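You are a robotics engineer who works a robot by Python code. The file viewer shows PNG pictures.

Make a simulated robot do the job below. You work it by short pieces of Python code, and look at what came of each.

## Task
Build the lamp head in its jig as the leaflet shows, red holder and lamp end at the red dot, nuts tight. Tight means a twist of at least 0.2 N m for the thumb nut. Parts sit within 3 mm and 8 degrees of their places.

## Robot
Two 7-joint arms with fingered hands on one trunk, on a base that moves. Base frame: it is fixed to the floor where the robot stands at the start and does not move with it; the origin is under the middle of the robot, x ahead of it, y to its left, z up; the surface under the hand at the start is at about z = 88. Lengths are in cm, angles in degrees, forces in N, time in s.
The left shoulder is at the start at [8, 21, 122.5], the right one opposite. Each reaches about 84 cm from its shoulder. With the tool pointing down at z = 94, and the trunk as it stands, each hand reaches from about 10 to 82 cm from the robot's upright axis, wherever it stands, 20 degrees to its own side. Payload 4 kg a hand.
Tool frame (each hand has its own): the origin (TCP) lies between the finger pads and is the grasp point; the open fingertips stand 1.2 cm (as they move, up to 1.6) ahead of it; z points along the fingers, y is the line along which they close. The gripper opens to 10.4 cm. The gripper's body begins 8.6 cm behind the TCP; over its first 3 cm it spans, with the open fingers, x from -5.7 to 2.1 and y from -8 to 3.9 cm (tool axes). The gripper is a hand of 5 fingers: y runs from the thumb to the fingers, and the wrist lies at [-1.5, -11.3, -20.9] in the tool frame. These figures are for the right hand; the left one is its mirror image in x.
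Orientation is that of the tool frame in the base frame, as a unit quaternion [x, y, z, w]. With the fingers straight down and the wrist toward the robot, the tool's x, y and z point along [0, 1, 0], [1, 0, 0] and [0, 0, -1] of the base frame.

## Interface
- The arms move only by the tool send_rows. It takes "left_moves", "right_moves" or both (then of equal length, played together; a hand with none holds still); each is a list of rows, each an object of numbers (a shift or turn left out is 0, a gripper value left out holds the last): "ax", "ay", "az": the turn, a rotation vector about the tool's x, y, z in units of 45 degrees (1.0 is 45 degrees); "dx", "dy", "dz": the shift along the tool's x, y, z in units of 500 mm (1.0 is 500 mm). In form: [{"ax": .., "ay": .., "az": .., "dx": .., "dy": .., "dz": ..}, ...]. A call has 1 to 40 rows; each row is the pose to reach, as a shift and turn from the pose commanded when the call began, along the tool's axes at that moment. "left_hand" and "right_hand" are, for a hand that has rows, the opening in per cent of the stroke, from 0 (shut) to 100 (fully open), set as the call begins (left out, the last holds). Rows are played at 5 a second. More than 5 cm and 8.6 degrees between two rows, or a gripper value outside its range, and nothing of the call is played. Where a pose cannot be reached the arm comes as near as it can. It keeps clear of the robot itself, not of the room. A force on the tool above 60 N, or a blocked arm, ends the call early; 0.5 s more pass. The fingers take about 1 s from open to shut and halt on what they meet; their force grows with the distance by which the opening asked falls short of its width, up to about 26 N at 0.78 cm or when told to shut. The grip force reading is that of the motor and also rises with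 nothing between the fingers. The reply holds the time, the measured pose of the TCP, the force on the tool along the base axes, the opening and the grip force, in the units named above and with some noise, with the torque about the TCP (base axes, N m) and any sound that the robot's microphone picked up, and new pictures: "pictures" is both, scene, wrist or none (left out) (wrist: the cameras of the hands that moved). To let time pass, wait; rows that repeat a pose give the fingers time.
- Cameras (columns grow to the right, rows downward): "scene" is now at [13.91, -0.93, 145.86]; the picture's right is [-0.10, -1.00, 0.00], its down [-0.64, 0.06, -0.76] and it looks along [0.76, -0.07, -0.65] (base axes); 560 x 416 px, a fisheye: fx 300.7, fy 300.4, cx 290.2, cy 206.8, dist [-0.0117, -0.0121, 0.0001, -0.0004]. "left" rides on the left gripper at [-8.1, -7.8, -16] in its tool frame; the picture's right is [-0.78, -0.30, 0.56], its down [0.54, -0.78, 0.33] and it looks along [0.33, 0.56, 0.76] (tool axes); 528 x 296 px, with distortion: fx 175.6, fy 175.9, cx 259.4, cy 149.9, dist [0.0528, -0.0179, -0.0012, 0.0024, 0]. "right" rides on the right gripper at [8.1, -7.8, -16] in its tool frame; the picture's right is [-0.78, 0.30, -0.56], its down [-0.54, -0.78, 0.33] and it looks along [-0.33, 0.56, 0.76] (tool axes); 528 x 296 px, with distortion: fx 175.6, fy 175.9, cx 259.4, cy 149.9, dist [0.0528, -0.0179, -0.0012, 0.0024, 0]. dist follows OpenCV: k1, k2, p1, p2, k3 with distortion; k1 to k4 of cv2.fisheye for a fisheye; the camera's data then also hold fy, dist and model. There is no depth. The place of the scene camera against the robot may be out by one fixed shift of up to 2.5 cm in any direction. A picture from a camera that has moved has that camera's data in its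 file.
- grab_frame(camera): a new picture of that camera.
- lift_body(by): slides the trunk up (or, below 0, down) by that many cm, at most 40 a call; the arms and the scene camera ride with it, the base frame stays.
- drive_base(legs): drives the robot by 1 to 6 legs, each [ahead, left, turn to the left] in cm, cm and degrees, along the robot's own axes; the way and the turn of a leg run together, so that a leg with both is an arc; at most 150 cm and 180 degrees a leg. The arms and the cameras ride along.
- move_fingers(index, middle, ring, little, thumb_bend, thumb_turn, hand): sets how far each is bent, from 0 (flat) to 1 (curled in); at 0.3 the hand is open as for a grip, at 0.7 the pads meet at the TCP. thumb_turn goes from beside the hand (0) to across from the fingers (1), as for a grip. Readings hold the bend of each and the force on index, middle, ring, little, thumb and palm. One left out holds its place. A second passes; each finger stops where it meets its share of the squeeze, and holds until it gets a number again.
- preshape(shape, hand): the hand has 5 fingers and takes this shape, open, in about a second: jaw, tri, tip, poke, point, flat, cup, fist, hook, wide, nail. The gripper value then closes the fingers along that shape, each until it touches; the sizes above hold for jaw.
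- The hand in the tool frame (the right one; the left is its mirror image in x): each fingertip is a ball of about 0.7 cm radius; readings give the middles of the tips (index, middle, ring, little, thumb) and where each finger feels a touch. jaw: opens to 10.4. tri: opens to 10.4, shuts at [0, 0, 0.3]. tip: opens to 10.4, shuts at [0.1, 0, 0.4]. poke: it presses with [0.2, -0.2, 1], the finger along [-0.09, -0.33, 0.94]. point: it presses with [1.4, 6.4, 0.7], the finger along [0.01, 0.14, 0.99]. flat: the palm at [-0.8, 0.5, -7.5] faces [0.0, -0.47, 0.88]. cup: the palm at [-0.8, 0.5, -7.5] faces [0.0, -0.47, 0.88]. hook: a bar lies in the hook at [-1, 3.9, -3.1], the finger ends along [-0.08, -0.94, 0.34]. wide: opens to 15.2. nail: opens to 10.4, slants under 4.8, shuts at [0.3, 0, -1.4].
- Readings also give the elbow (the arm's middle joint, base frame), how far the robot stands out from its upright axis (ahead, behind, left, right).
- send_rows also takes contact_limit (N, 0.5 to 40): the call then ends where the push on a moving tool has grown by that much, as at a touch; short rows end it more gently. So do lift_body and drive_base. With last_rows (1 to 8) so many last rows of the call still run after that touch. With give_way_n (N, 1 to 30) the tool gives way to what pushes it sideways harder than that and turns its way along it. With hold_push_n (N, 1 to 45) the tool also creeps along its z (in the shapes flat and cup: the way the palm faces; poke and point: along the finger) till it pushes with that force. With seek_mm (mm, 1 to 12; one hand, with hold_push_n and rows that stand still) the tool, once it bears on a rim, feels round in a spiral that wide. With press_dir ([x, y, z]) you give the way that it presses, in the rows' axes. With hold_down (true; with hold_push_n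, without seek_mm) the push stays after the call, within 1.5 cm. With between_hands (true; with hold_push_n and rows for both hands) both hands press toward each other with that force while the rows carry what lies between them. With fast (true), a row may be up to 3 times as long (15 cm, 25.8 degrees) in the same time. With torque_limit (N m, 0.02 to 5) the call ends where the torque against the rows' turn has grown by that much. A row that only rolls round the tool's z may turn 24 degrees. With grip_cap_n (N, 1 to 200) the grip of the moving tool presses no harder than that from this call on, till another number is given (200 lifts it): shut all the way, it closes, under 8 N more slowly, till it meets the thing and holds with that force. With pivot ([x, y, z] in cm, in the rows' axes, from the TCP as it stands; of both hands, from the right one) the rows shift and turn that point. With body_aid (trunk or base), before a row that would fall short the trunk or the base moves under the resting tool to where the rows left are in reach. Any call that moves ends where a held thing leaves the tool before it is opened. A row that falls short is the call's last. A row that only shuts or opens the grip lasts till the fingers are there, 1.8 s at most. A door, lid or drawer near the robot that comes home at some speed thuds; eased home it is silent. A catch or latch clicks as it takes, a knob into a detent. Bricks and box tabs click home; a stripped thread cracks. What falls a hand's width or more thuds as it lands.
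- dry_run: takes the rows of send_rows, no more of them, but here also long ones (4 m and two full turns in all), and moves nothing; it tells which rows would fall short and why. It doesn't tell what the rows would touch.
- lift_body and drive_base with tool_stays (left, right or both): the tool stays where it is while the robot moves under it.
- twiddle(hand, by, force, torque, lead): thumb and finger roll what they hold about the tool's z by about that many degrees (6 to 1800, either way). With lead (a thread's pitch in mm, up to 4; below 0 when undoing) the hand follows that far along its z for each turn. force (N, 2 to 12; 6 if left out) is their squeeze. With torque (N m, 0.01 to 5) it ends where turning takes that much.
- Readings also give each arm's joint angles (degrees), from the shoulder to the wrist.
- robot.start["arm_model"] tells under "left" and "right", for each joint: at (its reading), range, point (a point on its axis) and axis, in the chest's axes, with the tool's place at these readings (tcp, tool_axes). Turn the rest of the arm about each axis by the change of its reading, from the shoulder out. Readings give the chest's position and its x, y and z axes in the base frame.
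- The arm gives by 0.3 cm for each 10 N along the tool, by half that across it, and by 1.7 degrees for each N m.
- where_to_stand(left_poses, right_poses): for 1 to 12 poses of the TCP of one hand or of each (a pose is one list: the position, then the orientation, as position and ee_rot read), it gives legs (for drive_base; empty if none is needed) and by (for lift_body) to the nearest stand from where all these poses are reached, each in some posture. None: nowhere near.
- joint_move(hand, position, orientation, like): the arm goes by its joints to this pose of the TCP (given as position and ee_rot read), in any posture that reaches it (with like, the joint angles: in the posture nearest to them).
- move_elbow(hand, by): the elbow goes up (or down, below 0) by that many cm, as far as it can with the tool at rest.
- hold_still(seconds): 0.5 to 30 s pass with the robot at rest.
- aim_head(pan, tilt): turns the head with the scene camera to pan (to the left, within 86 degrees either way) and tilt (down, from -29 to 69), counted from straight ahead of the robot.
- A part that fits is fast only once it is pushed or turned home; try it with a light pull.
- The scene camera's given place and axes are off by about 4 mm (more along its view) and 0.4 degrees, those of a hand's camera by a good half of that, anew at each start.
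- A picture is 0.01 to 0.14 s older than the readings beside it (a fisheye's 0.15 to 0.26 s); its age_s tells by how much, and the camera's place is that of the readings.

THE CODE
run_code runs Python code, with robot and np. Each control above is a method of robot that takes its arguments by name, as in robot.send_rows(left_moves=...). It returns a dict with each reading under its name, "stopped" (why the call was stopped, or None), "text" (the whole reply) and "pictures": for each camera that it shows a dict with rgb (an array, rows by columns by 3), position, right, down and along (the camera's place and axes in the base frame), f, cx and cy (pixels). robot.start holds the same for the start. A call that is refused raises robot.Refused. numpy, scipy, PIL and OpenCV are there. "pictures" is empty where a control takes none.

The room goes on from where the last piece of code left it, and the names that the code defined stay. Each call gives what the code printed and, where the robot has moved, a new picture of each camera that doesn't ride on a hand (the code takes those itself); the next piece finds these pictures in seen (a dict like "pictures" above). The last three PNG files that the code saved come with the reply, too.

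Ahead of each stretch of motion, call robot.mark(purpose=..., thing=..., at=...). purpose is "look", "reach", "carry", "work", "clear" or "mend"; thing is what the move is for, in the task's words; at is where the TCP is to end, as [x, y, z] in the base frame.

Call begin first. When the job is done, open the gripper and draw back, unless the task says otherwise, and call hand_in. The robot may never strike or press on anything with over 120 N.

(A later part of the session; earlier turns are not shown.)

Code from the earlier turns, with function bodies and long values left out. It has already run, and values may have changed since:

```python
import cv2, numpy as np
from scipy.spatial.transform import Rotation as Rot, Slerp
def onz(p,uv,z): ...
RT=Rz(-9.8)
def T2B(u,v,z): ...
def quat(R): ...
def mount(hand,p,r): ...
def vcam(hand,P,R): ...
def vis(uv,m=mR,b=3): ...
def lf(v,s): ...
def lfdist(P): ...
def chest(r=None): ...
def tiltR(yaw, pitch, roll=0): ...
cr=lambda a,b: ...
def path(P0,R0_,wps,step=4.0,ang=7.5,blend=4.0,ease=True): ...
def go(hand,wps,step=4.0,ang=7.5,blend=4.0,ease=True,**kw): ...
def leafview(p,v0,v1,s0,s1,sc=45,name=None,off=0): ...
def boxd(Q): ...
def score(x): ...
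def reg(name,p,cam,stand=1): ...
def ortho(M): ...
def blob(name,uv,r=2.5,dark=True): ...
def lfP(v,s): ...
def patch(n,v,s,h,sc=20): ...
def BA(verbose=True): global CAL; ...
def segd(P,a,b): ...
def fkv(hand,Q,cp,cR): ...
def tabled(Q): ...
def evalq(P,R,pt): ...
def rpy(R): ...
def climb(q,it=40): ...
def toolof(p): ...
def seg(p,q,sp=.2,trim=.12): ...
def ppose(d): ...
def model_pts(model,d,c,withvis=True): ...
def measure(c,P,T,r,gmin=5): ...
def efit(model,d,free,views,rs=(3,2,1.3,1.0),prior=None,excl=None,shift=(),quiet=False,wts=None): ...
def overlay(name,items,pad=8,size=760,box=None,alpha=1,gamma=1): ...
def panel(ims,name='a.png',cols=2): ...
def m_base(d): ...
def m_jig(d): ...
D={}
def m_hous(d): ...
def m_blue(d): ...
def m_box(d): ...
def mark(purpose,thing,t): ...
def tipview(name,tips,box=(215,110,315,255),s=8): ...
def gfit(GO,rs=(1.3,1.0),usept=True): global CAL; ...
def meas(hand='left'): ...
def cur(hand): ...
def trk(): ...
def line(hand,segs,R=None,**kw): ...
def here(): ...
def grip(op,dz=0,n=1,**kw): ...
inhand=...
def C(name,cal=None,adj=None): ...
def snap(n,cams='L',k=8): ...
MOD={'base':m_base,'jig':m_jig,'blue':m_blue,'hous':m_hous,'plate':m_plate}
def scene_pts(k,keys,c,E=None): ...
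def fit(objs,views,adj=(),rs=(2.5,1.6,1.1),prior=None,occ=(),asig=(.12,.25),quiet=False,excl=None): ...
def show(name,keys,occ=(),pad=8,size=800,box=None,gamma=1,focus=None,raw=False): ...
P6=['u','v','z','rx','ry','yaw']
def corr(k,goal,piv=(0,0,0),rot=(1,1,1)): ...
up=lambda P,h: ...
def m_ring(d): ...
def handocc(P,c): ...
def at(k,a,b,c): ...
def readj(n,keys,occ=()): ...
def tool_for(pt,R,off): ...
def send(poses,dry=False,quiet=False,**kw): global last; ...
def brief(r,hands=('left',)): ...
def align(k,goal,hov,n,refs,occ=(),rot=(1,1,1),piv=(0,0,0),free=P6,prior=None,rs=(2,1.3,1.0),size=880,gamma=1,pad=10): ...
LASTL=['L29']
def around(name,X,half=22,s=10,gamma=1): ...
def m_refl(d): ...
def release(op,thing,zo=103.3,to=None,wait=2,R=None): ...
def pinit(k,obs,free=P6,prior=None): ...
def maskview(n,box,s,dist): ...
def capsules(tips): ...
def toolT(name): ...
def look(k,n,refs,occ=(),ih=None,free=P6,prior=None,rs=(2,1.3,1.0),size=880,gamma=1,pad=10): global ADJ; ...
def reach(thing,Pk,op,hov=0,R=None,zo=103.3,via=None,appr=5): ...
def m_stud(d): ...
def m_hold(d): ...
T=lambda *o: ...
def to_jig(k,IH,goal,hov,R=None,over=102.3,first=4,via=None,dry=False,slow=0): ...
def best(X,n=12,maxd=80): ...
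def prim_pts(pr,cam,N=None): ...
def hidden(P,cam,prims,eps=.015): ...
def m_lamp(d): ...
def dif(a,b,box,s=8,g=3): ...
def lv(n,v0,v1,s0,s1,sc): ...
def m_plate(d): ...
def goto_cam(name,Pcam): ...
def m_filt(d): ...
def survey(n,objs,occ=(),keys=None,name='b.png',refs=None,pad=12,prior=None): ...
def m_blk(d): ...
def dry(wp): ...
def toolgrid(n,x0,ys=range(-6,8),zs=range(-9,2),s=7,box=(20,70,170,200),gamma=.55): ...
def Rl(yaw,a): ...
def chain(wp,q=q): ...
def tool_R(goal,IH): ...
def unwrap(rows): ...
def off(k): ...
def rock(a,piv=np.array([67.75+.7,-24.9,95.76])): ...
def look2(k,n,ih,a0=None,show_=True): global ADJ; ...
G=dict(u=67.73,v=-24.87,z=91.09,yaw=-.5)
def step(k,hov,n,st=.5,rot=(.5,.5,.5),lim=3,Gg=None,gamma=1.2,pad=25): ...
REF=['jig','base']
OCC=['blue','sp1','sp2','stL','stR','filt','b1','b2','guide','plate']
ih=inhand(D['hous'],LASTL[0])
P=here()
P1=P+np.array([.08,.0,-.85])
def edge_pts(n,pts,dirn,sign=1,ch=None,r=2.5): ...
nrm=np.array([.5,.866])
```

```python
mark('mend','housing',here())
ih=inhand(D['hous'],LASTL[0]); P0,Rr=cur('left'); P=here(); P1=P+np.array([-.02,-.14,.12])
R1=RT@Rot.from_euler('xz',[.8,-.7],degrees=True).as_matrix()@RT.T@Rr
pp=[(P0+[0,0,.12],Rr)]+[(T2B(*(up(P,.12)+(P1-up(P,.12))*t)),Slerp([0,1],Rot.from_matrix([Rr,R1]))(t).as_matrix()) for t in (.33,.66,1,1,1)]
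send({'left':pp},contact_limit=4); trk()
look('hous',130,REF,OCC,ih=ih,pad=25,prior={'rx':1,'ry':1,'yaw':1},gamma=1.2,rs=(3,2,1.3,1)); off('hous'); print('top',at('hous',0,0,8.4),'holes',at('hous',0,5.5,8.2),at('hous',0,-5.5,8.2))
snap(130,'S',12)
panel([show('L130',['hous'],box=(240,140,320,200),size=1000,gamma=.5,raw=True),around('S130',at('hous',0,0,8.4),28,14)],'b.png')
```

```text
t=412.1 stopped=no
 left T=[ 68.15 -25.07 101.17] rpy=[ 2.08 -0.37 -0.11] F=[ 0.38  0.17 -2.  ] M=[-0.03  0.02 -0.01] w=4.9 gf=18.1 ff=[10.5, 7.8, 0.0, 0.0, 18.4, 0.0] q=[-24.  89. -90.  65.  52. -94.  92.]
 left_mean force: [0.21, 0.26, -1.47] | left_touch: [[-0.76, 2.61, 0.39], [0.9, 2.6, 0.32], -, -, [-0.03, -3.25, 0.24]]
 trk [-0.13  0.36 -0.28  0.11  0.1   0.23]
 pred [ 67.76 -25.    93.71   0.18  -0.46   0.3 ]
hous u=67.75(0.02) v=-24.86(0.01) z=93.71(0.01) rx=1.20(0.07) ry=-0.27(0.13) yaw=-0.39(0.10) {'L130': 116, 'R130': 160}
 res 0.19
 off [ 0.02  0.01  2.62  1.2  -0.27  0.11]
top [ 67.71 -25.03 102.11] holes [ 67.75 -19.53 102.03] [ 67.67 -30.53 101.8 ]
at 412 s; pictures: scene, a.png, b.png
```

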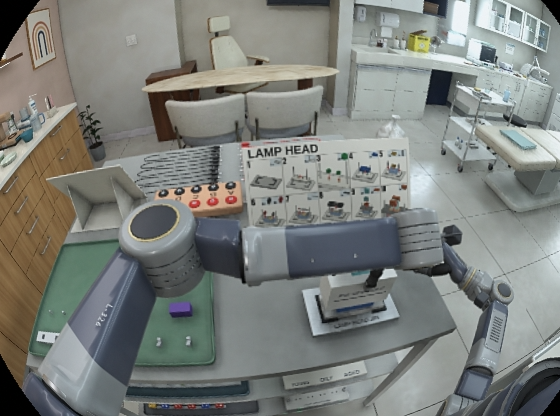

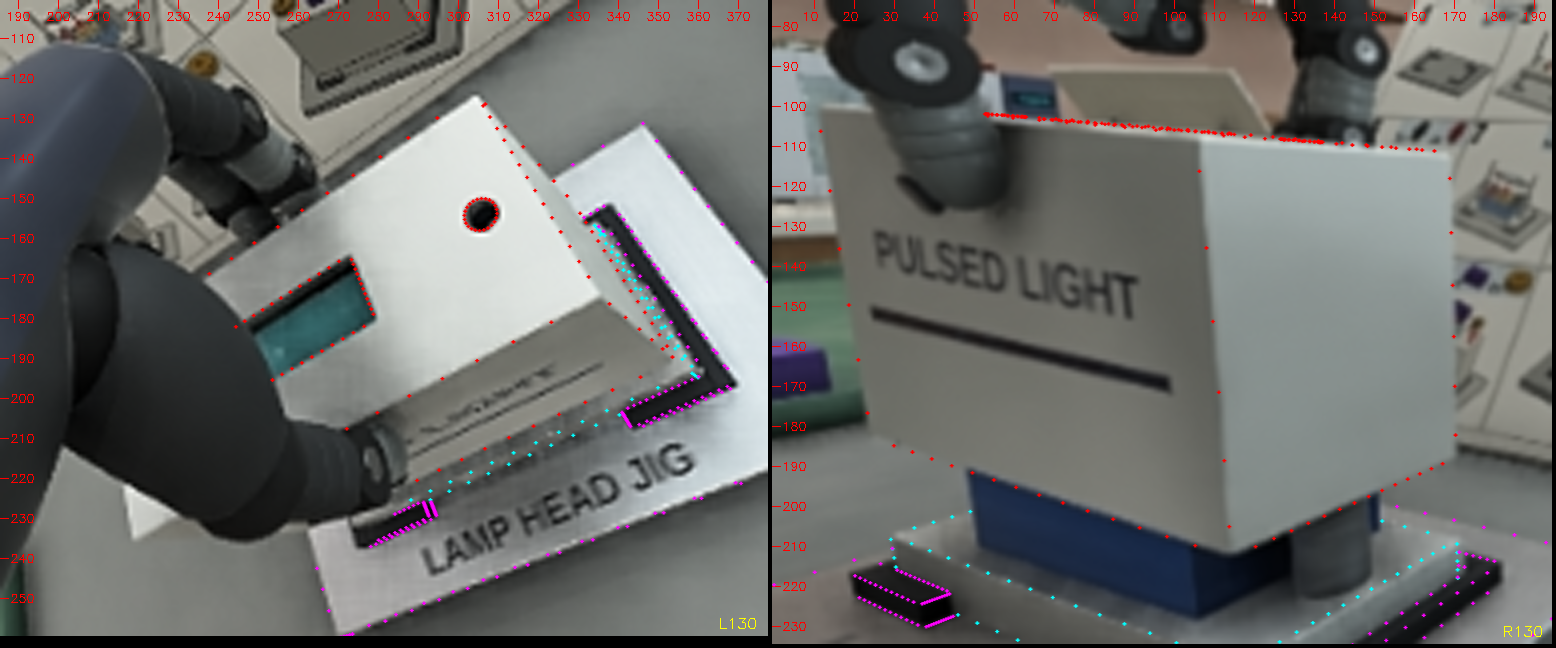

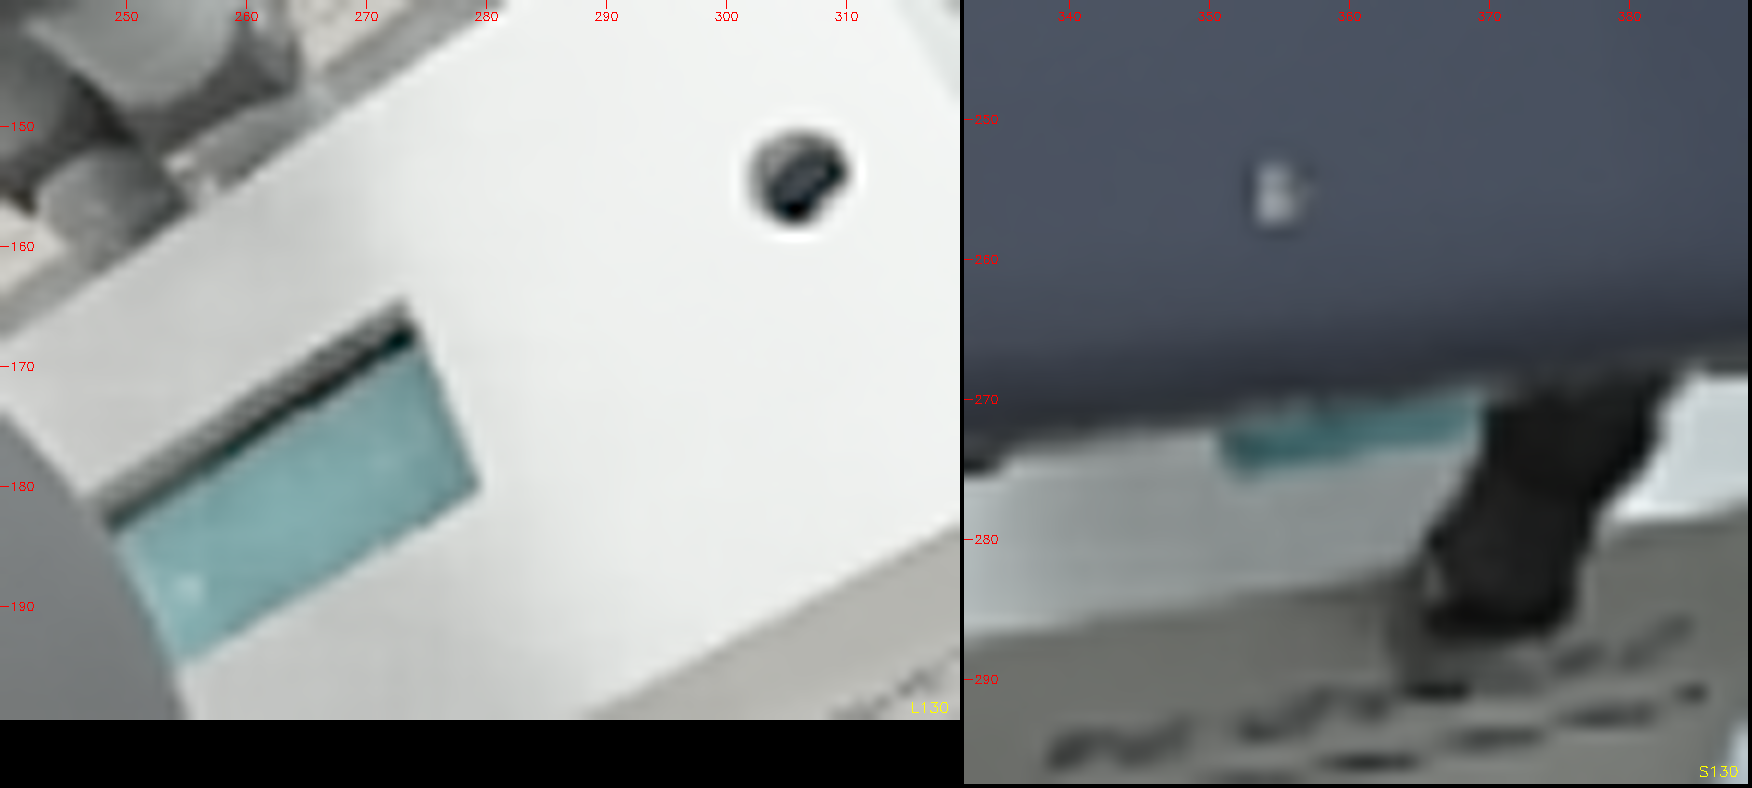

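```python
mark('work','housing',up(here(),-2.6))
ih=inhand(D['hous'],LASTL[0]); P=here(); P1=P+np.array([0,0,-.5])
line('left',[(P1,.07),(P1,1)],contact_limit=2.5)
look('hous',131,REF,OCC,ih=ih,pad=25,prior={'rx':1,'ry':1,'yaw':1},gamma=1.2,rs=(3,2,1.3,1)); off('hous'); print('top',at('hous',0,0,8.4),'holes',at('hous',0,5.5,8.2),at('hous',0,-5.5,8.2))
panel([show('L131',['stR'],box=(240,140,320,200),size=1000,gamma=.9)],'b.png')
```

```text
t=414.1 stopped=no
 left T=[ 68.05 -25.23 100.74] rpy=[ 2.12 -0.31 -0.18] F=[ 0.45 -0.84 -1.7 ] M=[-0.    0.02 -0.01] w=4.9 gf=18.2 ff=[10.2, 8.3, 0.0, 0.0, 18.5, 0.0] q=[-24.  89. -90.  65.  51. -93.  92.]
 left_touch: [[-0.78, 2.55, 0.44], [0.85, 2.56, 0.28], -, -, [0.1, -3.2, 0.26]]
 trk [-0.23  0.2  -0.22  0.15  0.17  0.16]
 pred [ 67.7  -24.93  93.19   1.2   -0.22  -0.39]
hous u=67.69(0.02) v=-24.94(0.02) z=93.24(0.01) rx=0.84(0.08) ry=-0.20(0.14) yaw=-1.97(0.11) {'L131': 112, 'R131': 166}
 res 0.25
 off [-0.04 -0.07  2.15  0.84 -0.2  -1.47]
top [ 67.66 -25.06 101.64] holes [ 67.85 -19.56 101.52] [ 67.47 -30.55 101.36]
at 414 s; pictures: scene, a.png, b.png
```

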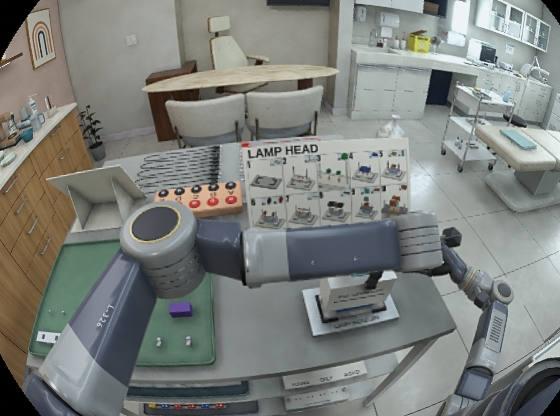

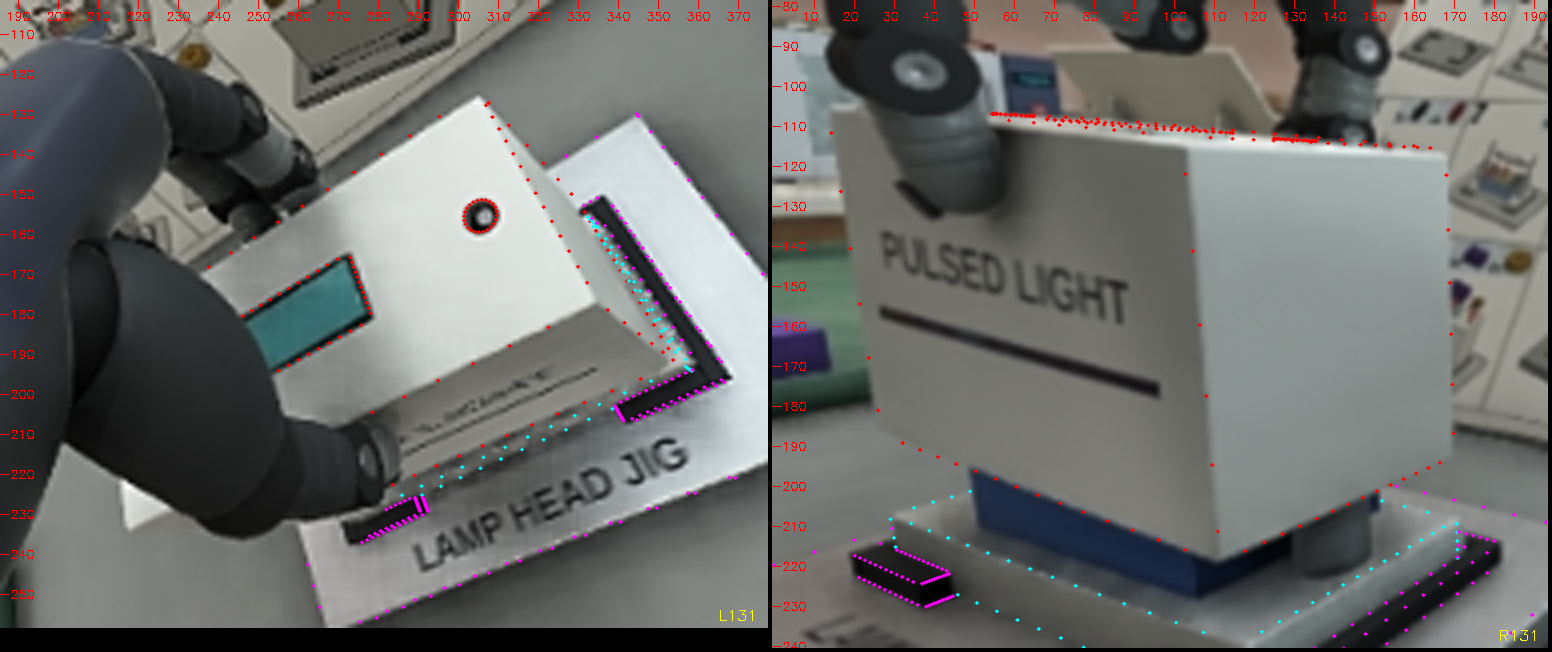

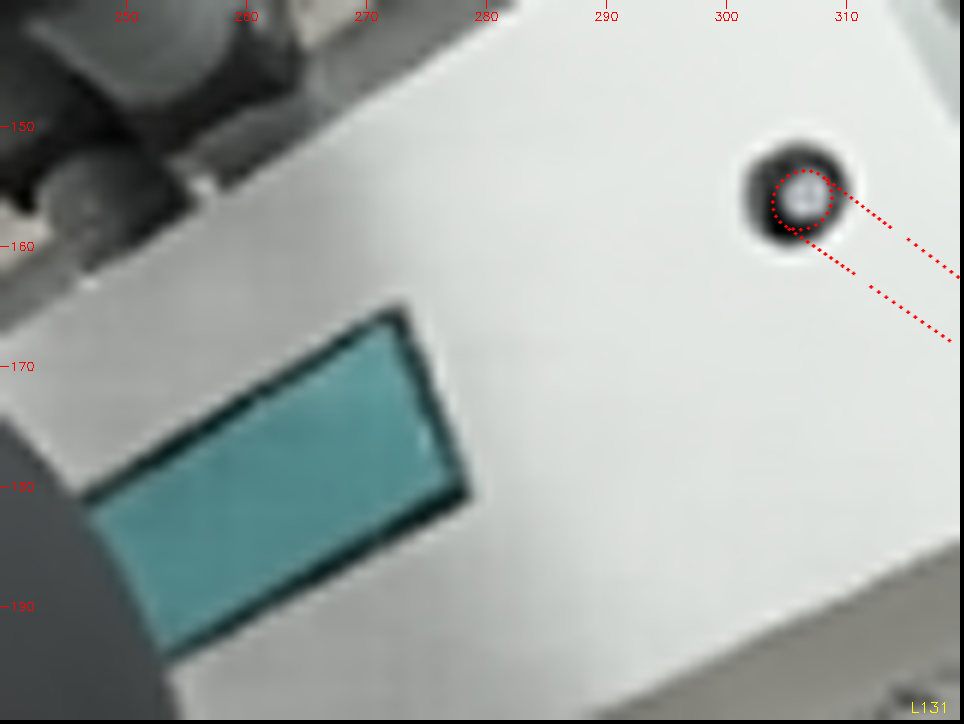

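```python
def nudge(dP,rot,hold=2,n=3,lim=4):
    P0,Rr=cur('left'); R1=RT@Rot.from_euler('xyz',rot,degrees=True).as_matrix()@RT.T@Rr; sl=Slerp([0,1],Rot.from_matrix([Rr,R1]))
    ts=list(np.arange(1,n+1)/n)+[1]*hold
    r=send({'left':[(P0+RT@np.array(dP,float)*t,sl(t).as_matrix()) for t in ts]},contact_limit=lim); trk(); return r
ih=inhand(D['hous'],LASTL[0])
nudge([.08,.11,0],[-.6,0,1.1])
look('hous',132,REF,OCC,ih=ih,pad=25,prior={'rx':1,'ry':1,'yaw':1},gamma=1.2,rs=(3,2,1.3,1)); off('hous'); print('top',at('hous',0,0,8.4),'holes',at('hous',0,5.5,8.2),at('hous',0,-5.5,8.2))
panel([show('L132',['stR'],box=(240,140,320,200),size=1000,gamma=.9)],'b.png')
```

```text
t=415.2 stopped=no
 left T=[ 68.24 -25.04 100.73] rpy=[ 1.66 -0.4   0.67] F=[ 0.02 -0.1  -1.3 ] M=[ 0.    0.   -0.01] w=4.89 gf=17.2 ff=[9.8, 7.8, 0.0, 0.1, 17.7, 0.1] q=[-24.  89. -90.  65.  51. -94.  93.]
 left_mean force: [-0.03, 0.03, -1.41] | left_touch: [[-0.75, 2.57, 0.4], [0.85, 2.6, 0.3], -, -, [0.08, -3.2, 0.34]]
 trk [-0.12  0.28 -0.22  0.29  0.08 -0.1 ]
 pred [ 67.76 -24.88  93.3    0.39  -0.24  -1.11]
hous u=67.73(0.02) v=-24.86(0.01) z=93.27(0.01) rx=0.54(0.07) ry=0.06(0.16) yaw=-0.60(0.10) {'L132': 118, 'R132': 169}
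 res 0.23
 off [-0.    0.01  2.18  0.54  0.06 -0.1 ]
top [ 67.73 -24.94 101.67] holes [ 67.79 -19.44 101.52] [ 67.68 -30.44 101.42]
at 415 s; pictures: scene, a.png, b.png
```

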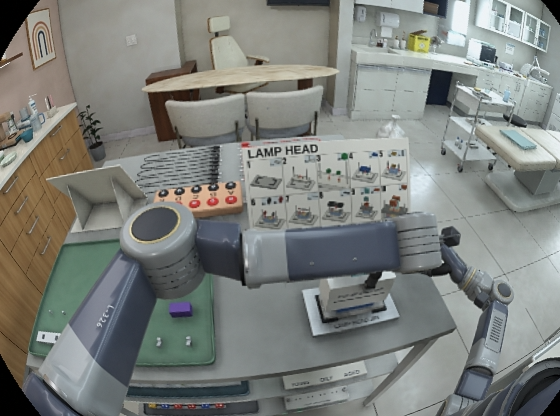

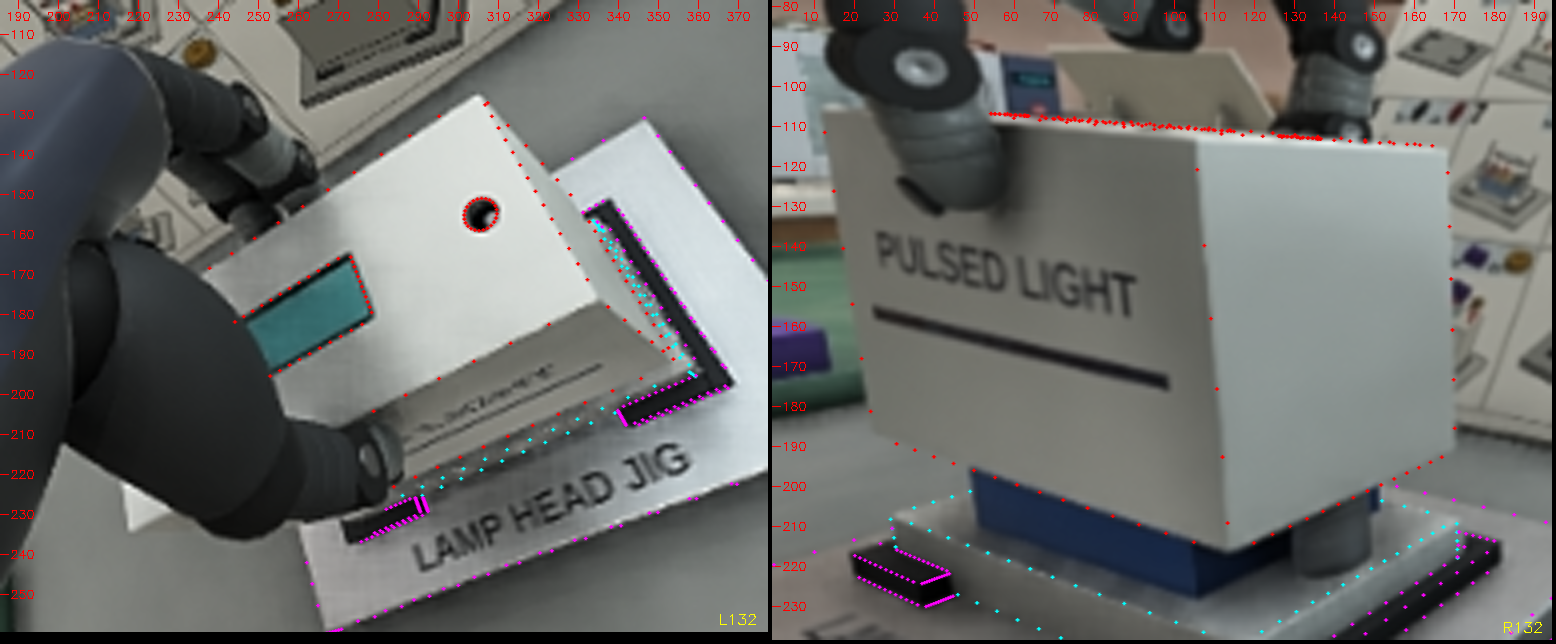

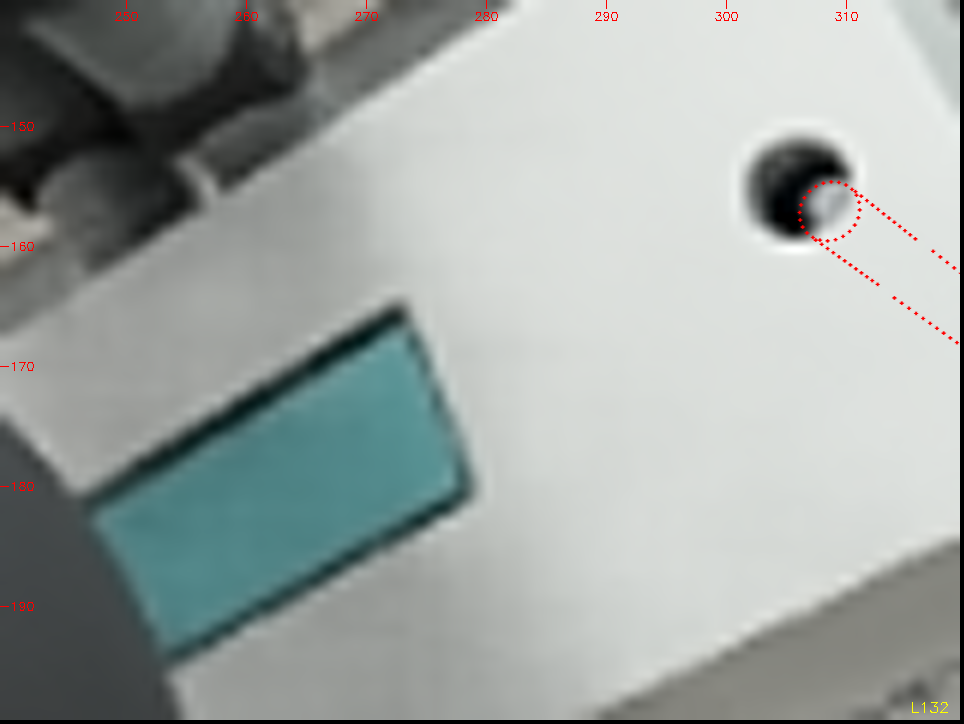

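```python
import inspect
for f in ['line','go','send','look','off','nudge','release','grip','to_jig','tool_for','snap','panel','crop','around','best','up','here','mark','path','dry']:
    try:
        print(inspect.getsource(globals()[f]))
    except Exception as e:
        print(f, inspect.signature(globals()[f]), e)
print(here(), G, LASTL)
```

```text
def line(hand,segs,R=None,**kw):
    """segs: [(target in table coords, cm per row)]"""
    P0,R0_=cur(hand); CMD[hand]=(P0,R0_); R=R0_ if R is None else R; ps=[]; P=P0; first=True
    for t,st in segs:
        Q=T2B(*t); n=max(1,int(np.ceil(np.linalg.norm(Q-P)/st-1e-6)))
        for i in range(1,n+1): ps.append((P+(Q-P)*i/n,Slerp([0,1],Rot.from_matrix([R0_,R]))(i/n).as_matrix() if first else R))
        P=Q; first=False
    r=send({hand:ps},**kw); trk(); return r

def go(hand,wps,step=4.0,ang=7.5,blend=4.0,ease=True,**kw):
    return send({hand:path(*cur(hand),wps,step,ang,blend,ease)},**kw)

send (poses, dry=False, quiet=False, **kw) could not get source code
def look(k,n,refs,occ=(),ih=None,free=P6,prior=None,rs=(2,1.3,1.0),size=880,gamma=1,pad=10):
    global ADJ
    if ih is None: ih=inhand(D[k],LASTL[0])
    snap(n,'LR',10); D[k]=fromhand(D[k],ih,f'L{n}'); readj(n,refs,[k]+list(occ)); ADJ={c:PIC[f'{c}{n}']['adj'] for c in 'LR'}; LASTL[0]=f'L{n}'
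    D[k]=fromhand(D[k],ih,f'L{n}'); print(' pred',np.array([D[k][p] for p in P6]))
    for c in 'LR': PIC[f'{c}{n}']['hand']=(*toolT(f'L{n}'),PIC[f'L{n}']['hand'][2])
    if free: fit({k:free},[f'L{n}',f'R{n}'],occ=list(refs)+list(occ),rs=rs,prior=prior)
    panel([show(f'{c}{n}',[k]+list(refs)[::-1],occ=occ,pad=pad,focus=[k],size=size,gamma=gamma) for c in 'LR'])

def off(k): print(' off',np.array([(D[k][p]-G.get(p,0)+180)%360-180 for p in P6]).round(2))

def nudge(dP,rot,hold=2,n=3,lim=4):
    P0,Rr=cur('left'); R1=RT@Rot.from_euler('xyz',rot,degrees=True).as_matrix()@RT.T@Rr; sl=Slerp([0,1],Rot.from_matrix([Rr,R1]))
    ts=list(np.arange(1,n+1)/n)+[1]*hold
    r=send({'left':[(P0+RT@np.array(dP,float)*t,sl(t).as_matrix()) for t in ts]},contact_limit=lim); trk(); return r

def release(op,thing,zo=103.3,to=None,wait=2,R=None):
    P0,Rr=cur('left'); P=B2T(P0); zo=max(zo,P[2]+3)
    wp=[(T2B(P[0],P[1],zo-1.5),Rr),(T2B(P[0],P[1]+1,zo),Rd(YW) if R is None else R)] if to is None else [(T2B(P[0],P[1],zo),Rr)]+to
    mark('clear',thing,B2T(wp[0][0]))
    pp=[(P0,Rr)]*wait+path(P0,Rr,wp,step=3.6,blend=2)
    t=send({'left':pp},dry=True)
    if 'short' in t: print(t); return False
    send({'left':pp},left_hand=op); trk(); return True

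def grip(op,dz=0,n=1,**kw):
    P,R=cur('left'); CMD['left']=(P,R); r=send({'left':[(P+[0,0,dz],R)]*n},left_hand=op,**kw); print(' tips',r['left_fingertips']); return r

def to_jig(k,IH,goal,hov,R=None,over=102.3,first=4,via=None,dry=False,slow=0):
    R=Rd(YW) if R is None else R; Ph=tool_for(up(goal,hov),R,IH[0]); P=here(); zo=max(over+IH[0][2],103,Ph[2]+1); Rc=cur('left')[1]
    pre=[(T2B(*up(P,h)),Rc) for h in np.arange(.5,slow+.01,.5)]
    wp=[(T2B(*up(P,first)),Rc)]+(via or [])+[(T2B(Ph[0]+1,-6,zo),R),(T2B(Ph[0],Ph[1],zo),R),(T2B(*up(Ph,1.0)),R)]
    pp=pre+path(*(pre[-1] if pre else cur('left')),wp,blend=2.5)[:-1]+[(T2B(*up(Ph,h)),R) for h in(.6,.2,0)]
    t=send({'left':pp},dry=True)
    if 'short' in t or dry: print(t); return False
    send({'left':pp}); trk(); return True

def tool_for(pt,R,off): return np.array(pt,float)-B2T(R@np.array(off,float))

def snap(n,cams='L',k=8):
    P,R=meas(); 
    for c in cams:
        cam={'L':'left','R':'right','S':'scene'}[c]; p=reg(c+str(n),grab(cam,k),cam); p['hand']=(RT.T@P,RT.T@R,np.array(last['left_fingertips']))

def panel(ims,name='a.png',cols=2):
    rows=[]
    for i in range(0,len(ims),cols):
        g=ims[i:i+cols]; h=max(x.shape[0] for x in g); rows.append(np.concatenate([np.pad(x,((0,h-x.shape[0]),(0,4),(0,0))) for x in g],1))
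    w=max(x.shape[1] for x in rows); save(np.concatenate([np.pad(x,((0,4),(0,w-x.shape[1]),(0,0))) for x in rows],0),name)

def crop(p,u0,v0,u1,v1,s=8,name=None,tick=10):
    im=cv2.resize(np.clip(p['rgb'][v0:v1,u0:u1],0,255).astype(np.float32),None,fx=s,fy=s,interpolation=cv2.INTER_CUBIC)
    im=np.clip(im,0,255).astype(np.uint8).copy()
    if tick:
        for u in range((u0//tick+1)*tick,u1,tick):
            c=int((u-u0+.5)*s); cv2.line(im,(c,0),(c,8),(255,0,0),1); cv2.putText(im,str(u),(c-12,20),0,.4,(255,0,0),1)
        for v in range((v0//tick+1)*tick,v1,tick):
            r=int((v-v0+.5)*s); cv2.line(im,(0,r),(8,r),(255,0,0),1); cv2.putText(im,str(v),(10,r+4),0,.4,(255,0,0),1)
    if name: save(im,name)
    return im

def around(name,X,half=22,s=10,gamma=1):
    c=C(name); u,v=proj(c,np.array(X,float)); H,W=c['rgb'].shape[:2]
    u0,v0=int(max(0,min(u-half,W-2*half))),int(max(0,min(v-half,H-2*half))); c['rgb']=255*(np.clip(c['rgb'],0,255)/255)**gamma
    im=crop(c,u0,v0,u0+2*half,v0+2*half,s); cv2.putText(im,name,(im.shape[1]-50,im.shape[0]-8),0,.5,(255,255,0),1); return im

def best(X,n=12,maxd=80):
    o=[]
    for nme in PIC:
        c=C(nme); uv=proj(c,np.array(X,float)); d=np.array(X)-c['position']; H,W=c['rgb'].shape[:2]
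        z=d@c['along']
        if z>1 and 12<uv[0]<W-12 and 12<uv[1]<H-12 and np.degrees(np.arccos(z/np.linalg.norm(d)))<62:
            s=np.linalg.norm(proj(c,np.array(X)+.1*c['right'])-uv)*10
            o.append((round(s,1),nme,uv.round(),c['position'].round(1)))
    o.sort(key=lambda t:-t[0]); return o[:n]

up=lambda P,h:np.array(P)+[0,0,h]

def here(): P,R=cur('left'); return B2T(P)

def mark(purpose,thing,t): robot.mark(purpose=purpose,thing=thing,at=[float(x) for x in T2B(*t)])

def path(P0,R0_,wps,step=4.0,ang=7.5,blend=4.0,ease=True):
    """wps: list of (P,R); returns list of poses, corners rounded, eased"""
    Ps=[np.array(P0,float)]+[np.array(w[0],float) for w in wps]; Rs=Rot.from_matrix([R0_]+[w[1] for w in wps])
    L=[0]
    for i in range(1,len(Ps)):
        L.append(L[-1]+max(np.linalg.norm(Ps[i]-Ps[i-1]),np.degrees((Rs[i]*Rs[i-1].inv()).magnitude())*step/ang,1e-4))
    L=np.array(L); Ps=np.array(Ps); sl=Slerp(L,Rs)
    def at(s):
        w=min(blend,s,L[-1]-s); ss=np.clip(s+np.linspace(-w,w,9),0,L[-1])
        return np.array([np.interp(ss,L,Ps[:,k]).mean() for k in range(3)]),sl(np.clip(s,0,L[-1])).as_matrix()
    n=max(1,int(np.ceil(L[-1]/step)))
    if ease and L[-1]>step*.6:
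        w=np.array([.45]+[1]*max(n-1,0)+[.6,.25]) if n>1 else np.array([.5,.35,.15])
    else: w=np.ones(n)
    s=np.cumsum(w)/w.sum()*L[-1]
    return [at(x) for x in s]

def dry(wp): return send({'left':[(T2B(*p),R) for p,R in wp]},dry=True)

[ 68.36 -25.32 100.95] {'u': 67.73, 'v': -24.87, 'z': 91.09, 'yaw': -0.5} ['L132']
at 415 s; pictures: none, as the robot has not moved
```

```python
mark('work','housing',up(here(),-2.2))
r=line('left',[(up(here(),-.9),.09)],contact_limit=2.5)
look('hous',133,REF,OCC,ih=inhand(D['hous'],LASTL[0])); off('hous')
```

```text
t=417.5 stopped=no
 left T=[ 68.24 -25.14  99.91] rpy=[ 1.64 -0.39  0.68] F=[ 0.24  0.95 -1.4 ] M=[ 0.01  0.02 -0.01] w=4.89 gf=18.4 ff=[10.3, 7.4, 0.0, 0.0, 17.9, 0.1] q=[-24.  88. -90.  65.  50. -93.  93.]
 left_touch: [[-0.91, 2.61, 0.47], [0.87, 2.61, 0.2], -, -, [0.04, -3.25, 0.28]]
 trk [-0.12  0.18 -0.15  0.27  0.09 -0.08]
 pred [ 67.78 -24.84  92.32   0.72   0.25  -0.54]
hous u=67.84(0.02) v=-24.77(0.01) z=92.29(0.01) rx=1.41(0.08) ry=-0.24(0.14) yaw=0.22(0.14) {'L133': 110, 'R133': 125}
 res 0.2
 off [ 0.11  0.1   1.2   1.41 -0.24  0.72]
at 418 s; pictures: scene, a.png
```

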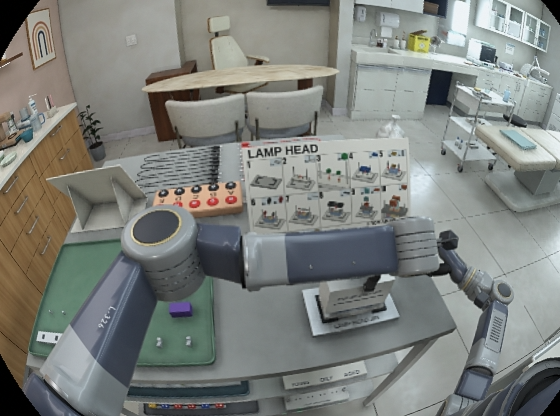

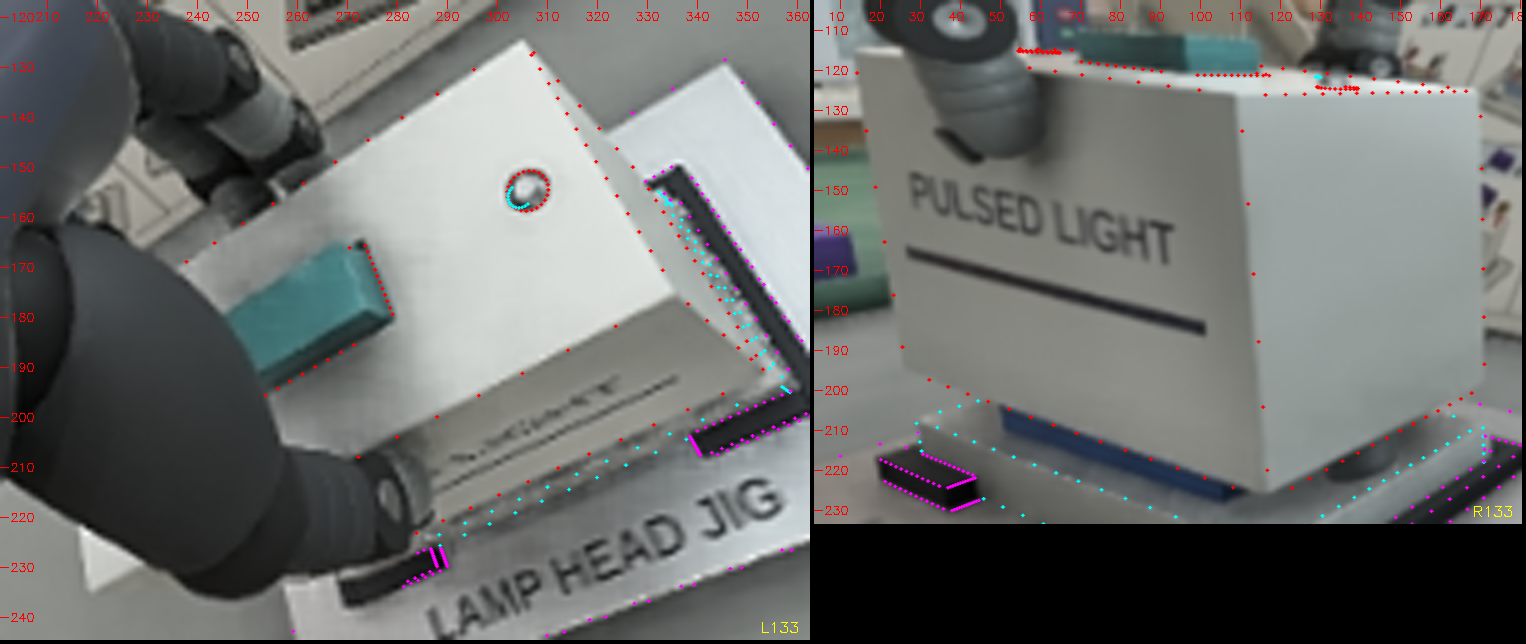

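```python
r=line('left',[(up(here(),-1.45),.1)],contact_limit=3.5)
look('hous',134,REF,OCC,ih=inhand(D['hous'],LASTL[0])); off('hous')
```

```text
t=421.3 stopped=stopped in row 15 (left hand): the force on the tool changed by as muc
 left T=[ 68.33 -25.17  98.71] rpy=[ 1.52 -0.41  0.61] F=[0.11 1.14 0.  ] M=[-0.06  0.02  0.01] w=4.91 gf=18.1 ff=[10.4, 7.4, 0.0, 0.0, 18.1, 0.0] q=[-24.  86. -90.  65.  49. -92.  94.]
 left_touch: [[-0.89, 2.58, 0.36], [0.9, 2.6, 0.29], -, -, [-0.06, -3.23, 0.26]]
 trk [-0.03  0.15  0.    0.15  0.07 -0.16]
 pred [ 67.79 -24.78  91.09   1.13  -0.43   0.22]
hous u=67.80(0.02) v=-24.93(0.02) z=91.01(0.01) rx=0.17(0.10) ry=-0.23(0.16) yaw=0.67(0.10) {'L134': 90, 'R134': 107}
 res 0.17
 off [ 0.07 -0.06 -0.08  0.17 -0.23  1.17]
at 421 s; pictures: scene, a.png
```

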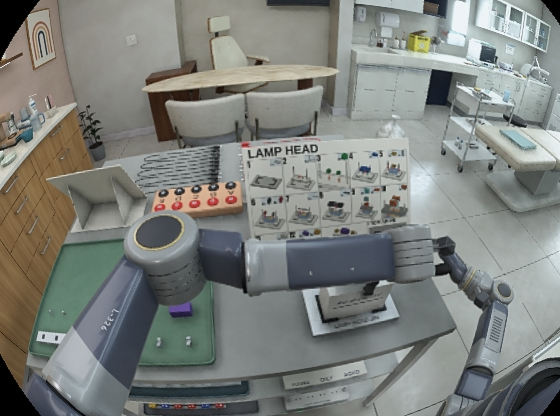

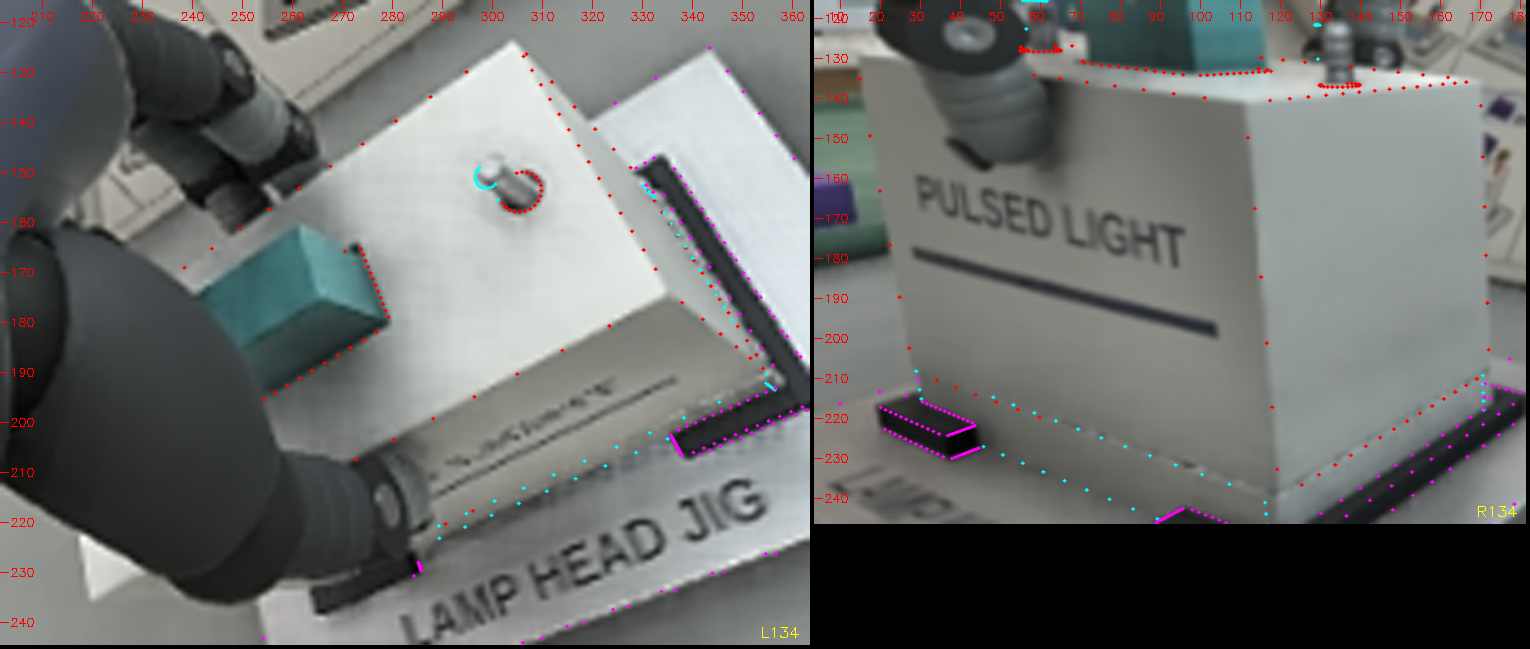

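```python
for X in [(72.3,14,90),(72.15,28.3,90),(72.15,22.3,90)]:
    print(X); 
    for b in best(X,10): print('  ',b)
print(MOD.keys()); print({k:D[k] for k in D})
```

```text
dict_keys(['base', 'jig', 'blue', 'hous', 'plate', 'ring1', 'ring2', 'refl', 'sp1', 'sp2', 'stL', 'stR', 'black', 'red', 'lamp', 'cr1', 'cr2', 'filt', 'guide', 'b1', 'b2'])
{'base': {'u': 67.75258316358203, 'v': -24.824279966666893, 'z': 89.49, 'yaw': -0.4938880195458734, 't': 1.6, 'A': 5.72352832868049, 'B': 13.443123206336297, 'sb': 5.494241843386668, 'sh': 9.811157621705423, 'sr': 0.22413123828383436, 'nb': 1.9765492247388943, 'nh': 1.292097099870577, 'nr': 0.37635659691365114, 'rx': 0, 'ry': 0}, 'jig': {'u': 67.83738164182982, 'v': -24.930799387444527, 'z': 89.49271495990993, 'yaw': -0.38773030943331377, 'A': 5.956733438142045, 'B': 13.77491431922204, 'w': 0.5849314330566113, 'h': 0.6361123987294551, 'l': 3.4445247145728226, 't': 1.2738339276900668, 'PA': 11.95553205215915, 'PB': 19.911949646155712}, 'hous': {'u': 67.79617316141108, 'v': -24.92939548901956, 'z': 91.01322711173084, 'yaw': 0.6722063399567443, 'h': 8.509243466987211, 'A': 5.733391306896374, 'B': 13.452303719176099, 'a': 1.8568393090924313, 'b': 4.216031746492546, 'sb': 5.448151268717811, 'r': 0.38074257214796176, 'rx': 0.172150655980209, 'ry': -0.2309926798922626}, 'blue': {'u': 67.8189920864842, 'v': -25.015221642165873, 'z': 91.12066705938108, 'yaw': -0.13226644405749358, 'h': 2.1815966976417456, 'A': 4.601077483439075, 'B': 8.32534907770096, 'a': 2.5957911185377993, 'b': 4.343645446734921, 'sb': 3.3775724852621853, 'sa': 1.2542303642740522, 'sw': 0.662995697583014, 'rx': 0.08113680758250236, 'ry': 0.1562512024982651}, 'plate': {'u': 67.73882630794411, 'v': -24.827735292077843, 'z': 95.75439124847193, 'yaw': -0.33191290909032367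, 'h': 1.1270579359854371, 'A': 4.766312770345725, 'B': 12.610920917620094, 'a': 2.745588424455344, 'b': 5.13, 'sb': 5.498929550212353, 'r': 0.36600291228048437, 'ta': 1.8690953511694264, 'tw': 0.49787483809918626, 'tl': 2.105092683300134, 'rd': 0.2762832601542698, 'wa': 1.4224880738078252, 'wb': 3.604554664352938, 'rx': -0.14340686328126093, 'ry': -0.3615641901813662}, 'base_tray': {'u': 90.75845556252338, 'v': 47.185993449665524, 'z': 88.52035258233724, 'yaw': -0.4842690617053747, 't': 1.4847818136197624, 'A': 5.72352832868049, 'B': 13.443123206336297, 'sb': 5.494241843386668, 'sh': 9.811157621705423, 'sr': 0.22413123828383436, 'nb': 1.9765492247388943, 'nh': 1.292097099870577, 'nr': 0.37635659691365114}, 'ring1': {'u': 67.87534480988081, 'v': -22.86015414167025, 'z': 91.06453667917162, 'yaw': 0.5721873102452575, 'h': 0.8, 'R': 0.78, 'r': 0.43, 'rx': 0, 'ry': 0}, 'ring2': {'u': 67.69483780789596, 'v': -26.93667678761936, 'z': 91.07451225639213, 'yaw': 0.14919962997780659, 'h': 0.7957664162319232, 'R': 0.7784991083148946, 'r': 0.43202325180849704, 'rx': 0, 'ry': 0}, 'blue_tray': {'u': 80.8131929519267, 'v': 48.205272865193066, 'z': 88.53309901952919, 'yaw': -0.3903766475730287, 'h': 2.166162988165037, 'A': 4.64632233809499, 'B': 8.315890501775904, 'a': 2.645313794708138, 'b': 4.389633925462219, 'sb': 3.3648628628809103, 'sa': 1.2251063378723104, 'sw': 0.6479327429094677}, 'refl': {'u': 67.84447416456835, 'v': -24.93857546030861, 'z': 93.01736416752847, 'yaw': -0.03541710644531969, 'A': 2.44, 'B': 4.2, 'h': 1.26, 'w': 0.23125369695475875, 'f': 0.55, 'rx': 0.7557687428095716, 'ry': 0.7874536674833683}, 'sp1': {'u': 67.85047927770415, 'v': -19.384549490130794, 'z': 91.14686430014318, 'yaw': -0.1330588458447667, 'h': 4.53, 'R': 0.76, 'r': 0.32, 'rx': 0, 'ry': 0}, 'sp2': {'u':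 67.74012533670084, 'v': -30.51135869289736, 'z': 91.17934845459553, 'yaw': 0.5800966391608048, 'h': 4.5285025123823885, 'R': 0.7570137691176494, 'r': 0.32499045527636694, 'rx': 0, 'ry': 0}, 'stL': {'u': 67.8386721516117, 'v': -19.368580948104487, 'z': 100.92, 'yaw': 0, 'r': 0.25, 'r2': 0.24}, 'stR': {'u': 67.71551868529475, 'v': -30.39522316139442, 'z': 100.96871694354209, 'yaw': 0, 'r': 0.25, 'r2': 0.24}, 'black': {'u': 67.74644377057538, 'v': -28.460897970691754, 'z': 93.35815579620174, 'yaw': -0.42342241168367156, 'A': 2.16, 'B': 1.17, 'h': 1.95, 'n': 0.75, 'f': 1.08, 'rx': 0.305237826413967, 'ry': 0.21003356398586503}, 'red': {'u': 67.90607598632945, 'v': -21.56071460776966, 'z': 93.35309908199586, 'yaw': -1.097981418905595, 'A': 2.16, 'B': 1.17, 'h': 1.95, 'n': 0.75, 'f': 1.08, 'rx': 1.8840689361433982, 'ry': -0.552250946394964}, 'lamp': {'u': 67.79971391149321, 'v': -25.06, 'z': 94.8484877188146, 'yaw': -2.282486994528221, 'rx': -0.4481019358185323, 'ry': np.float64(-0.10341859982659356), 'L': 8.6, 'l': 5.2, 'r': 0.5881843560280103, 'e': 0.2954888339403059}, 'cr1': {'u': 63.98053664558444, 'v': 11.03911493363593, 'z': 88.42, 'yaw': -0.4, 'A': 1.9846551080476484, 'B': 0.8003291950511248, 'h': 1.323700203286286, 'n': 0.45544494842387717, 'f': 1.05}, 'cr2': {'u': 63.95, 'v': 17.95, 'z': 88.42, 'yaw': -0.4, 'A': 2.1, 'B': 0.85, 'h': 1.7, 'n': 0.7, 'f': 1.1}, 'filt': {'u': 67.670640484111, 'v': -24.923581185904695, 'z': 96.66, 'yaw': -0.7608896896870337, 'rx': 0, 'ry': 0, 'A': 2.5542652862429684, 'B': 4.936378270773847, 'h': 0.8377531870354893, 'a': 1.7110333476613153, 'b': 4.092315383120098, 'rd': 0.27}, 'guide': {'u': 67.70136432904856, 'v': -24.893911385865945, 'z': 97.2667343597374, 'yaw': -0.5590127065458418, 'rx': -0.2816358283797524, 'ry': -0.9217925402379387, 'A':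 1.5577500269587268, 'B': 3.928739567562762, 'h': 4.399062487857347}, 'b1': {'u': 69.48582804856264, 'v': -24.862550587276598, 'z': 96.90479086334811, 'yaw': 180.93231286018818, 'rx': 1.0367676282707714, 'ry': -1.4692067243367342, 'A': 0.78, 'B': 3.55, 'h': 1.94, 'p': 0.55, 'f': 0.8, 'tab': 0, 'ta': 0.36, 'tb': 1.95, 'to': 0.0}, 'b2': {'u': 65.8403946899016, 'v': -24.839041066354913, 'z': 96.9420307071882, 'yaw': -0.13044615624692177, 'rx': -0.5308488706146497, 'ry': 0.12430723804369223, 'A': 0.78, 'B': 3.55, 'h': 1.94, 'p': 0.55, 'f': 0.8, 'tab': 0, 'ta': 0.36, 'tb': 1.9523600651987194, 'to': -0.01816318016380752}}
at 421 s; pictures: none, as the robot has not moved
```

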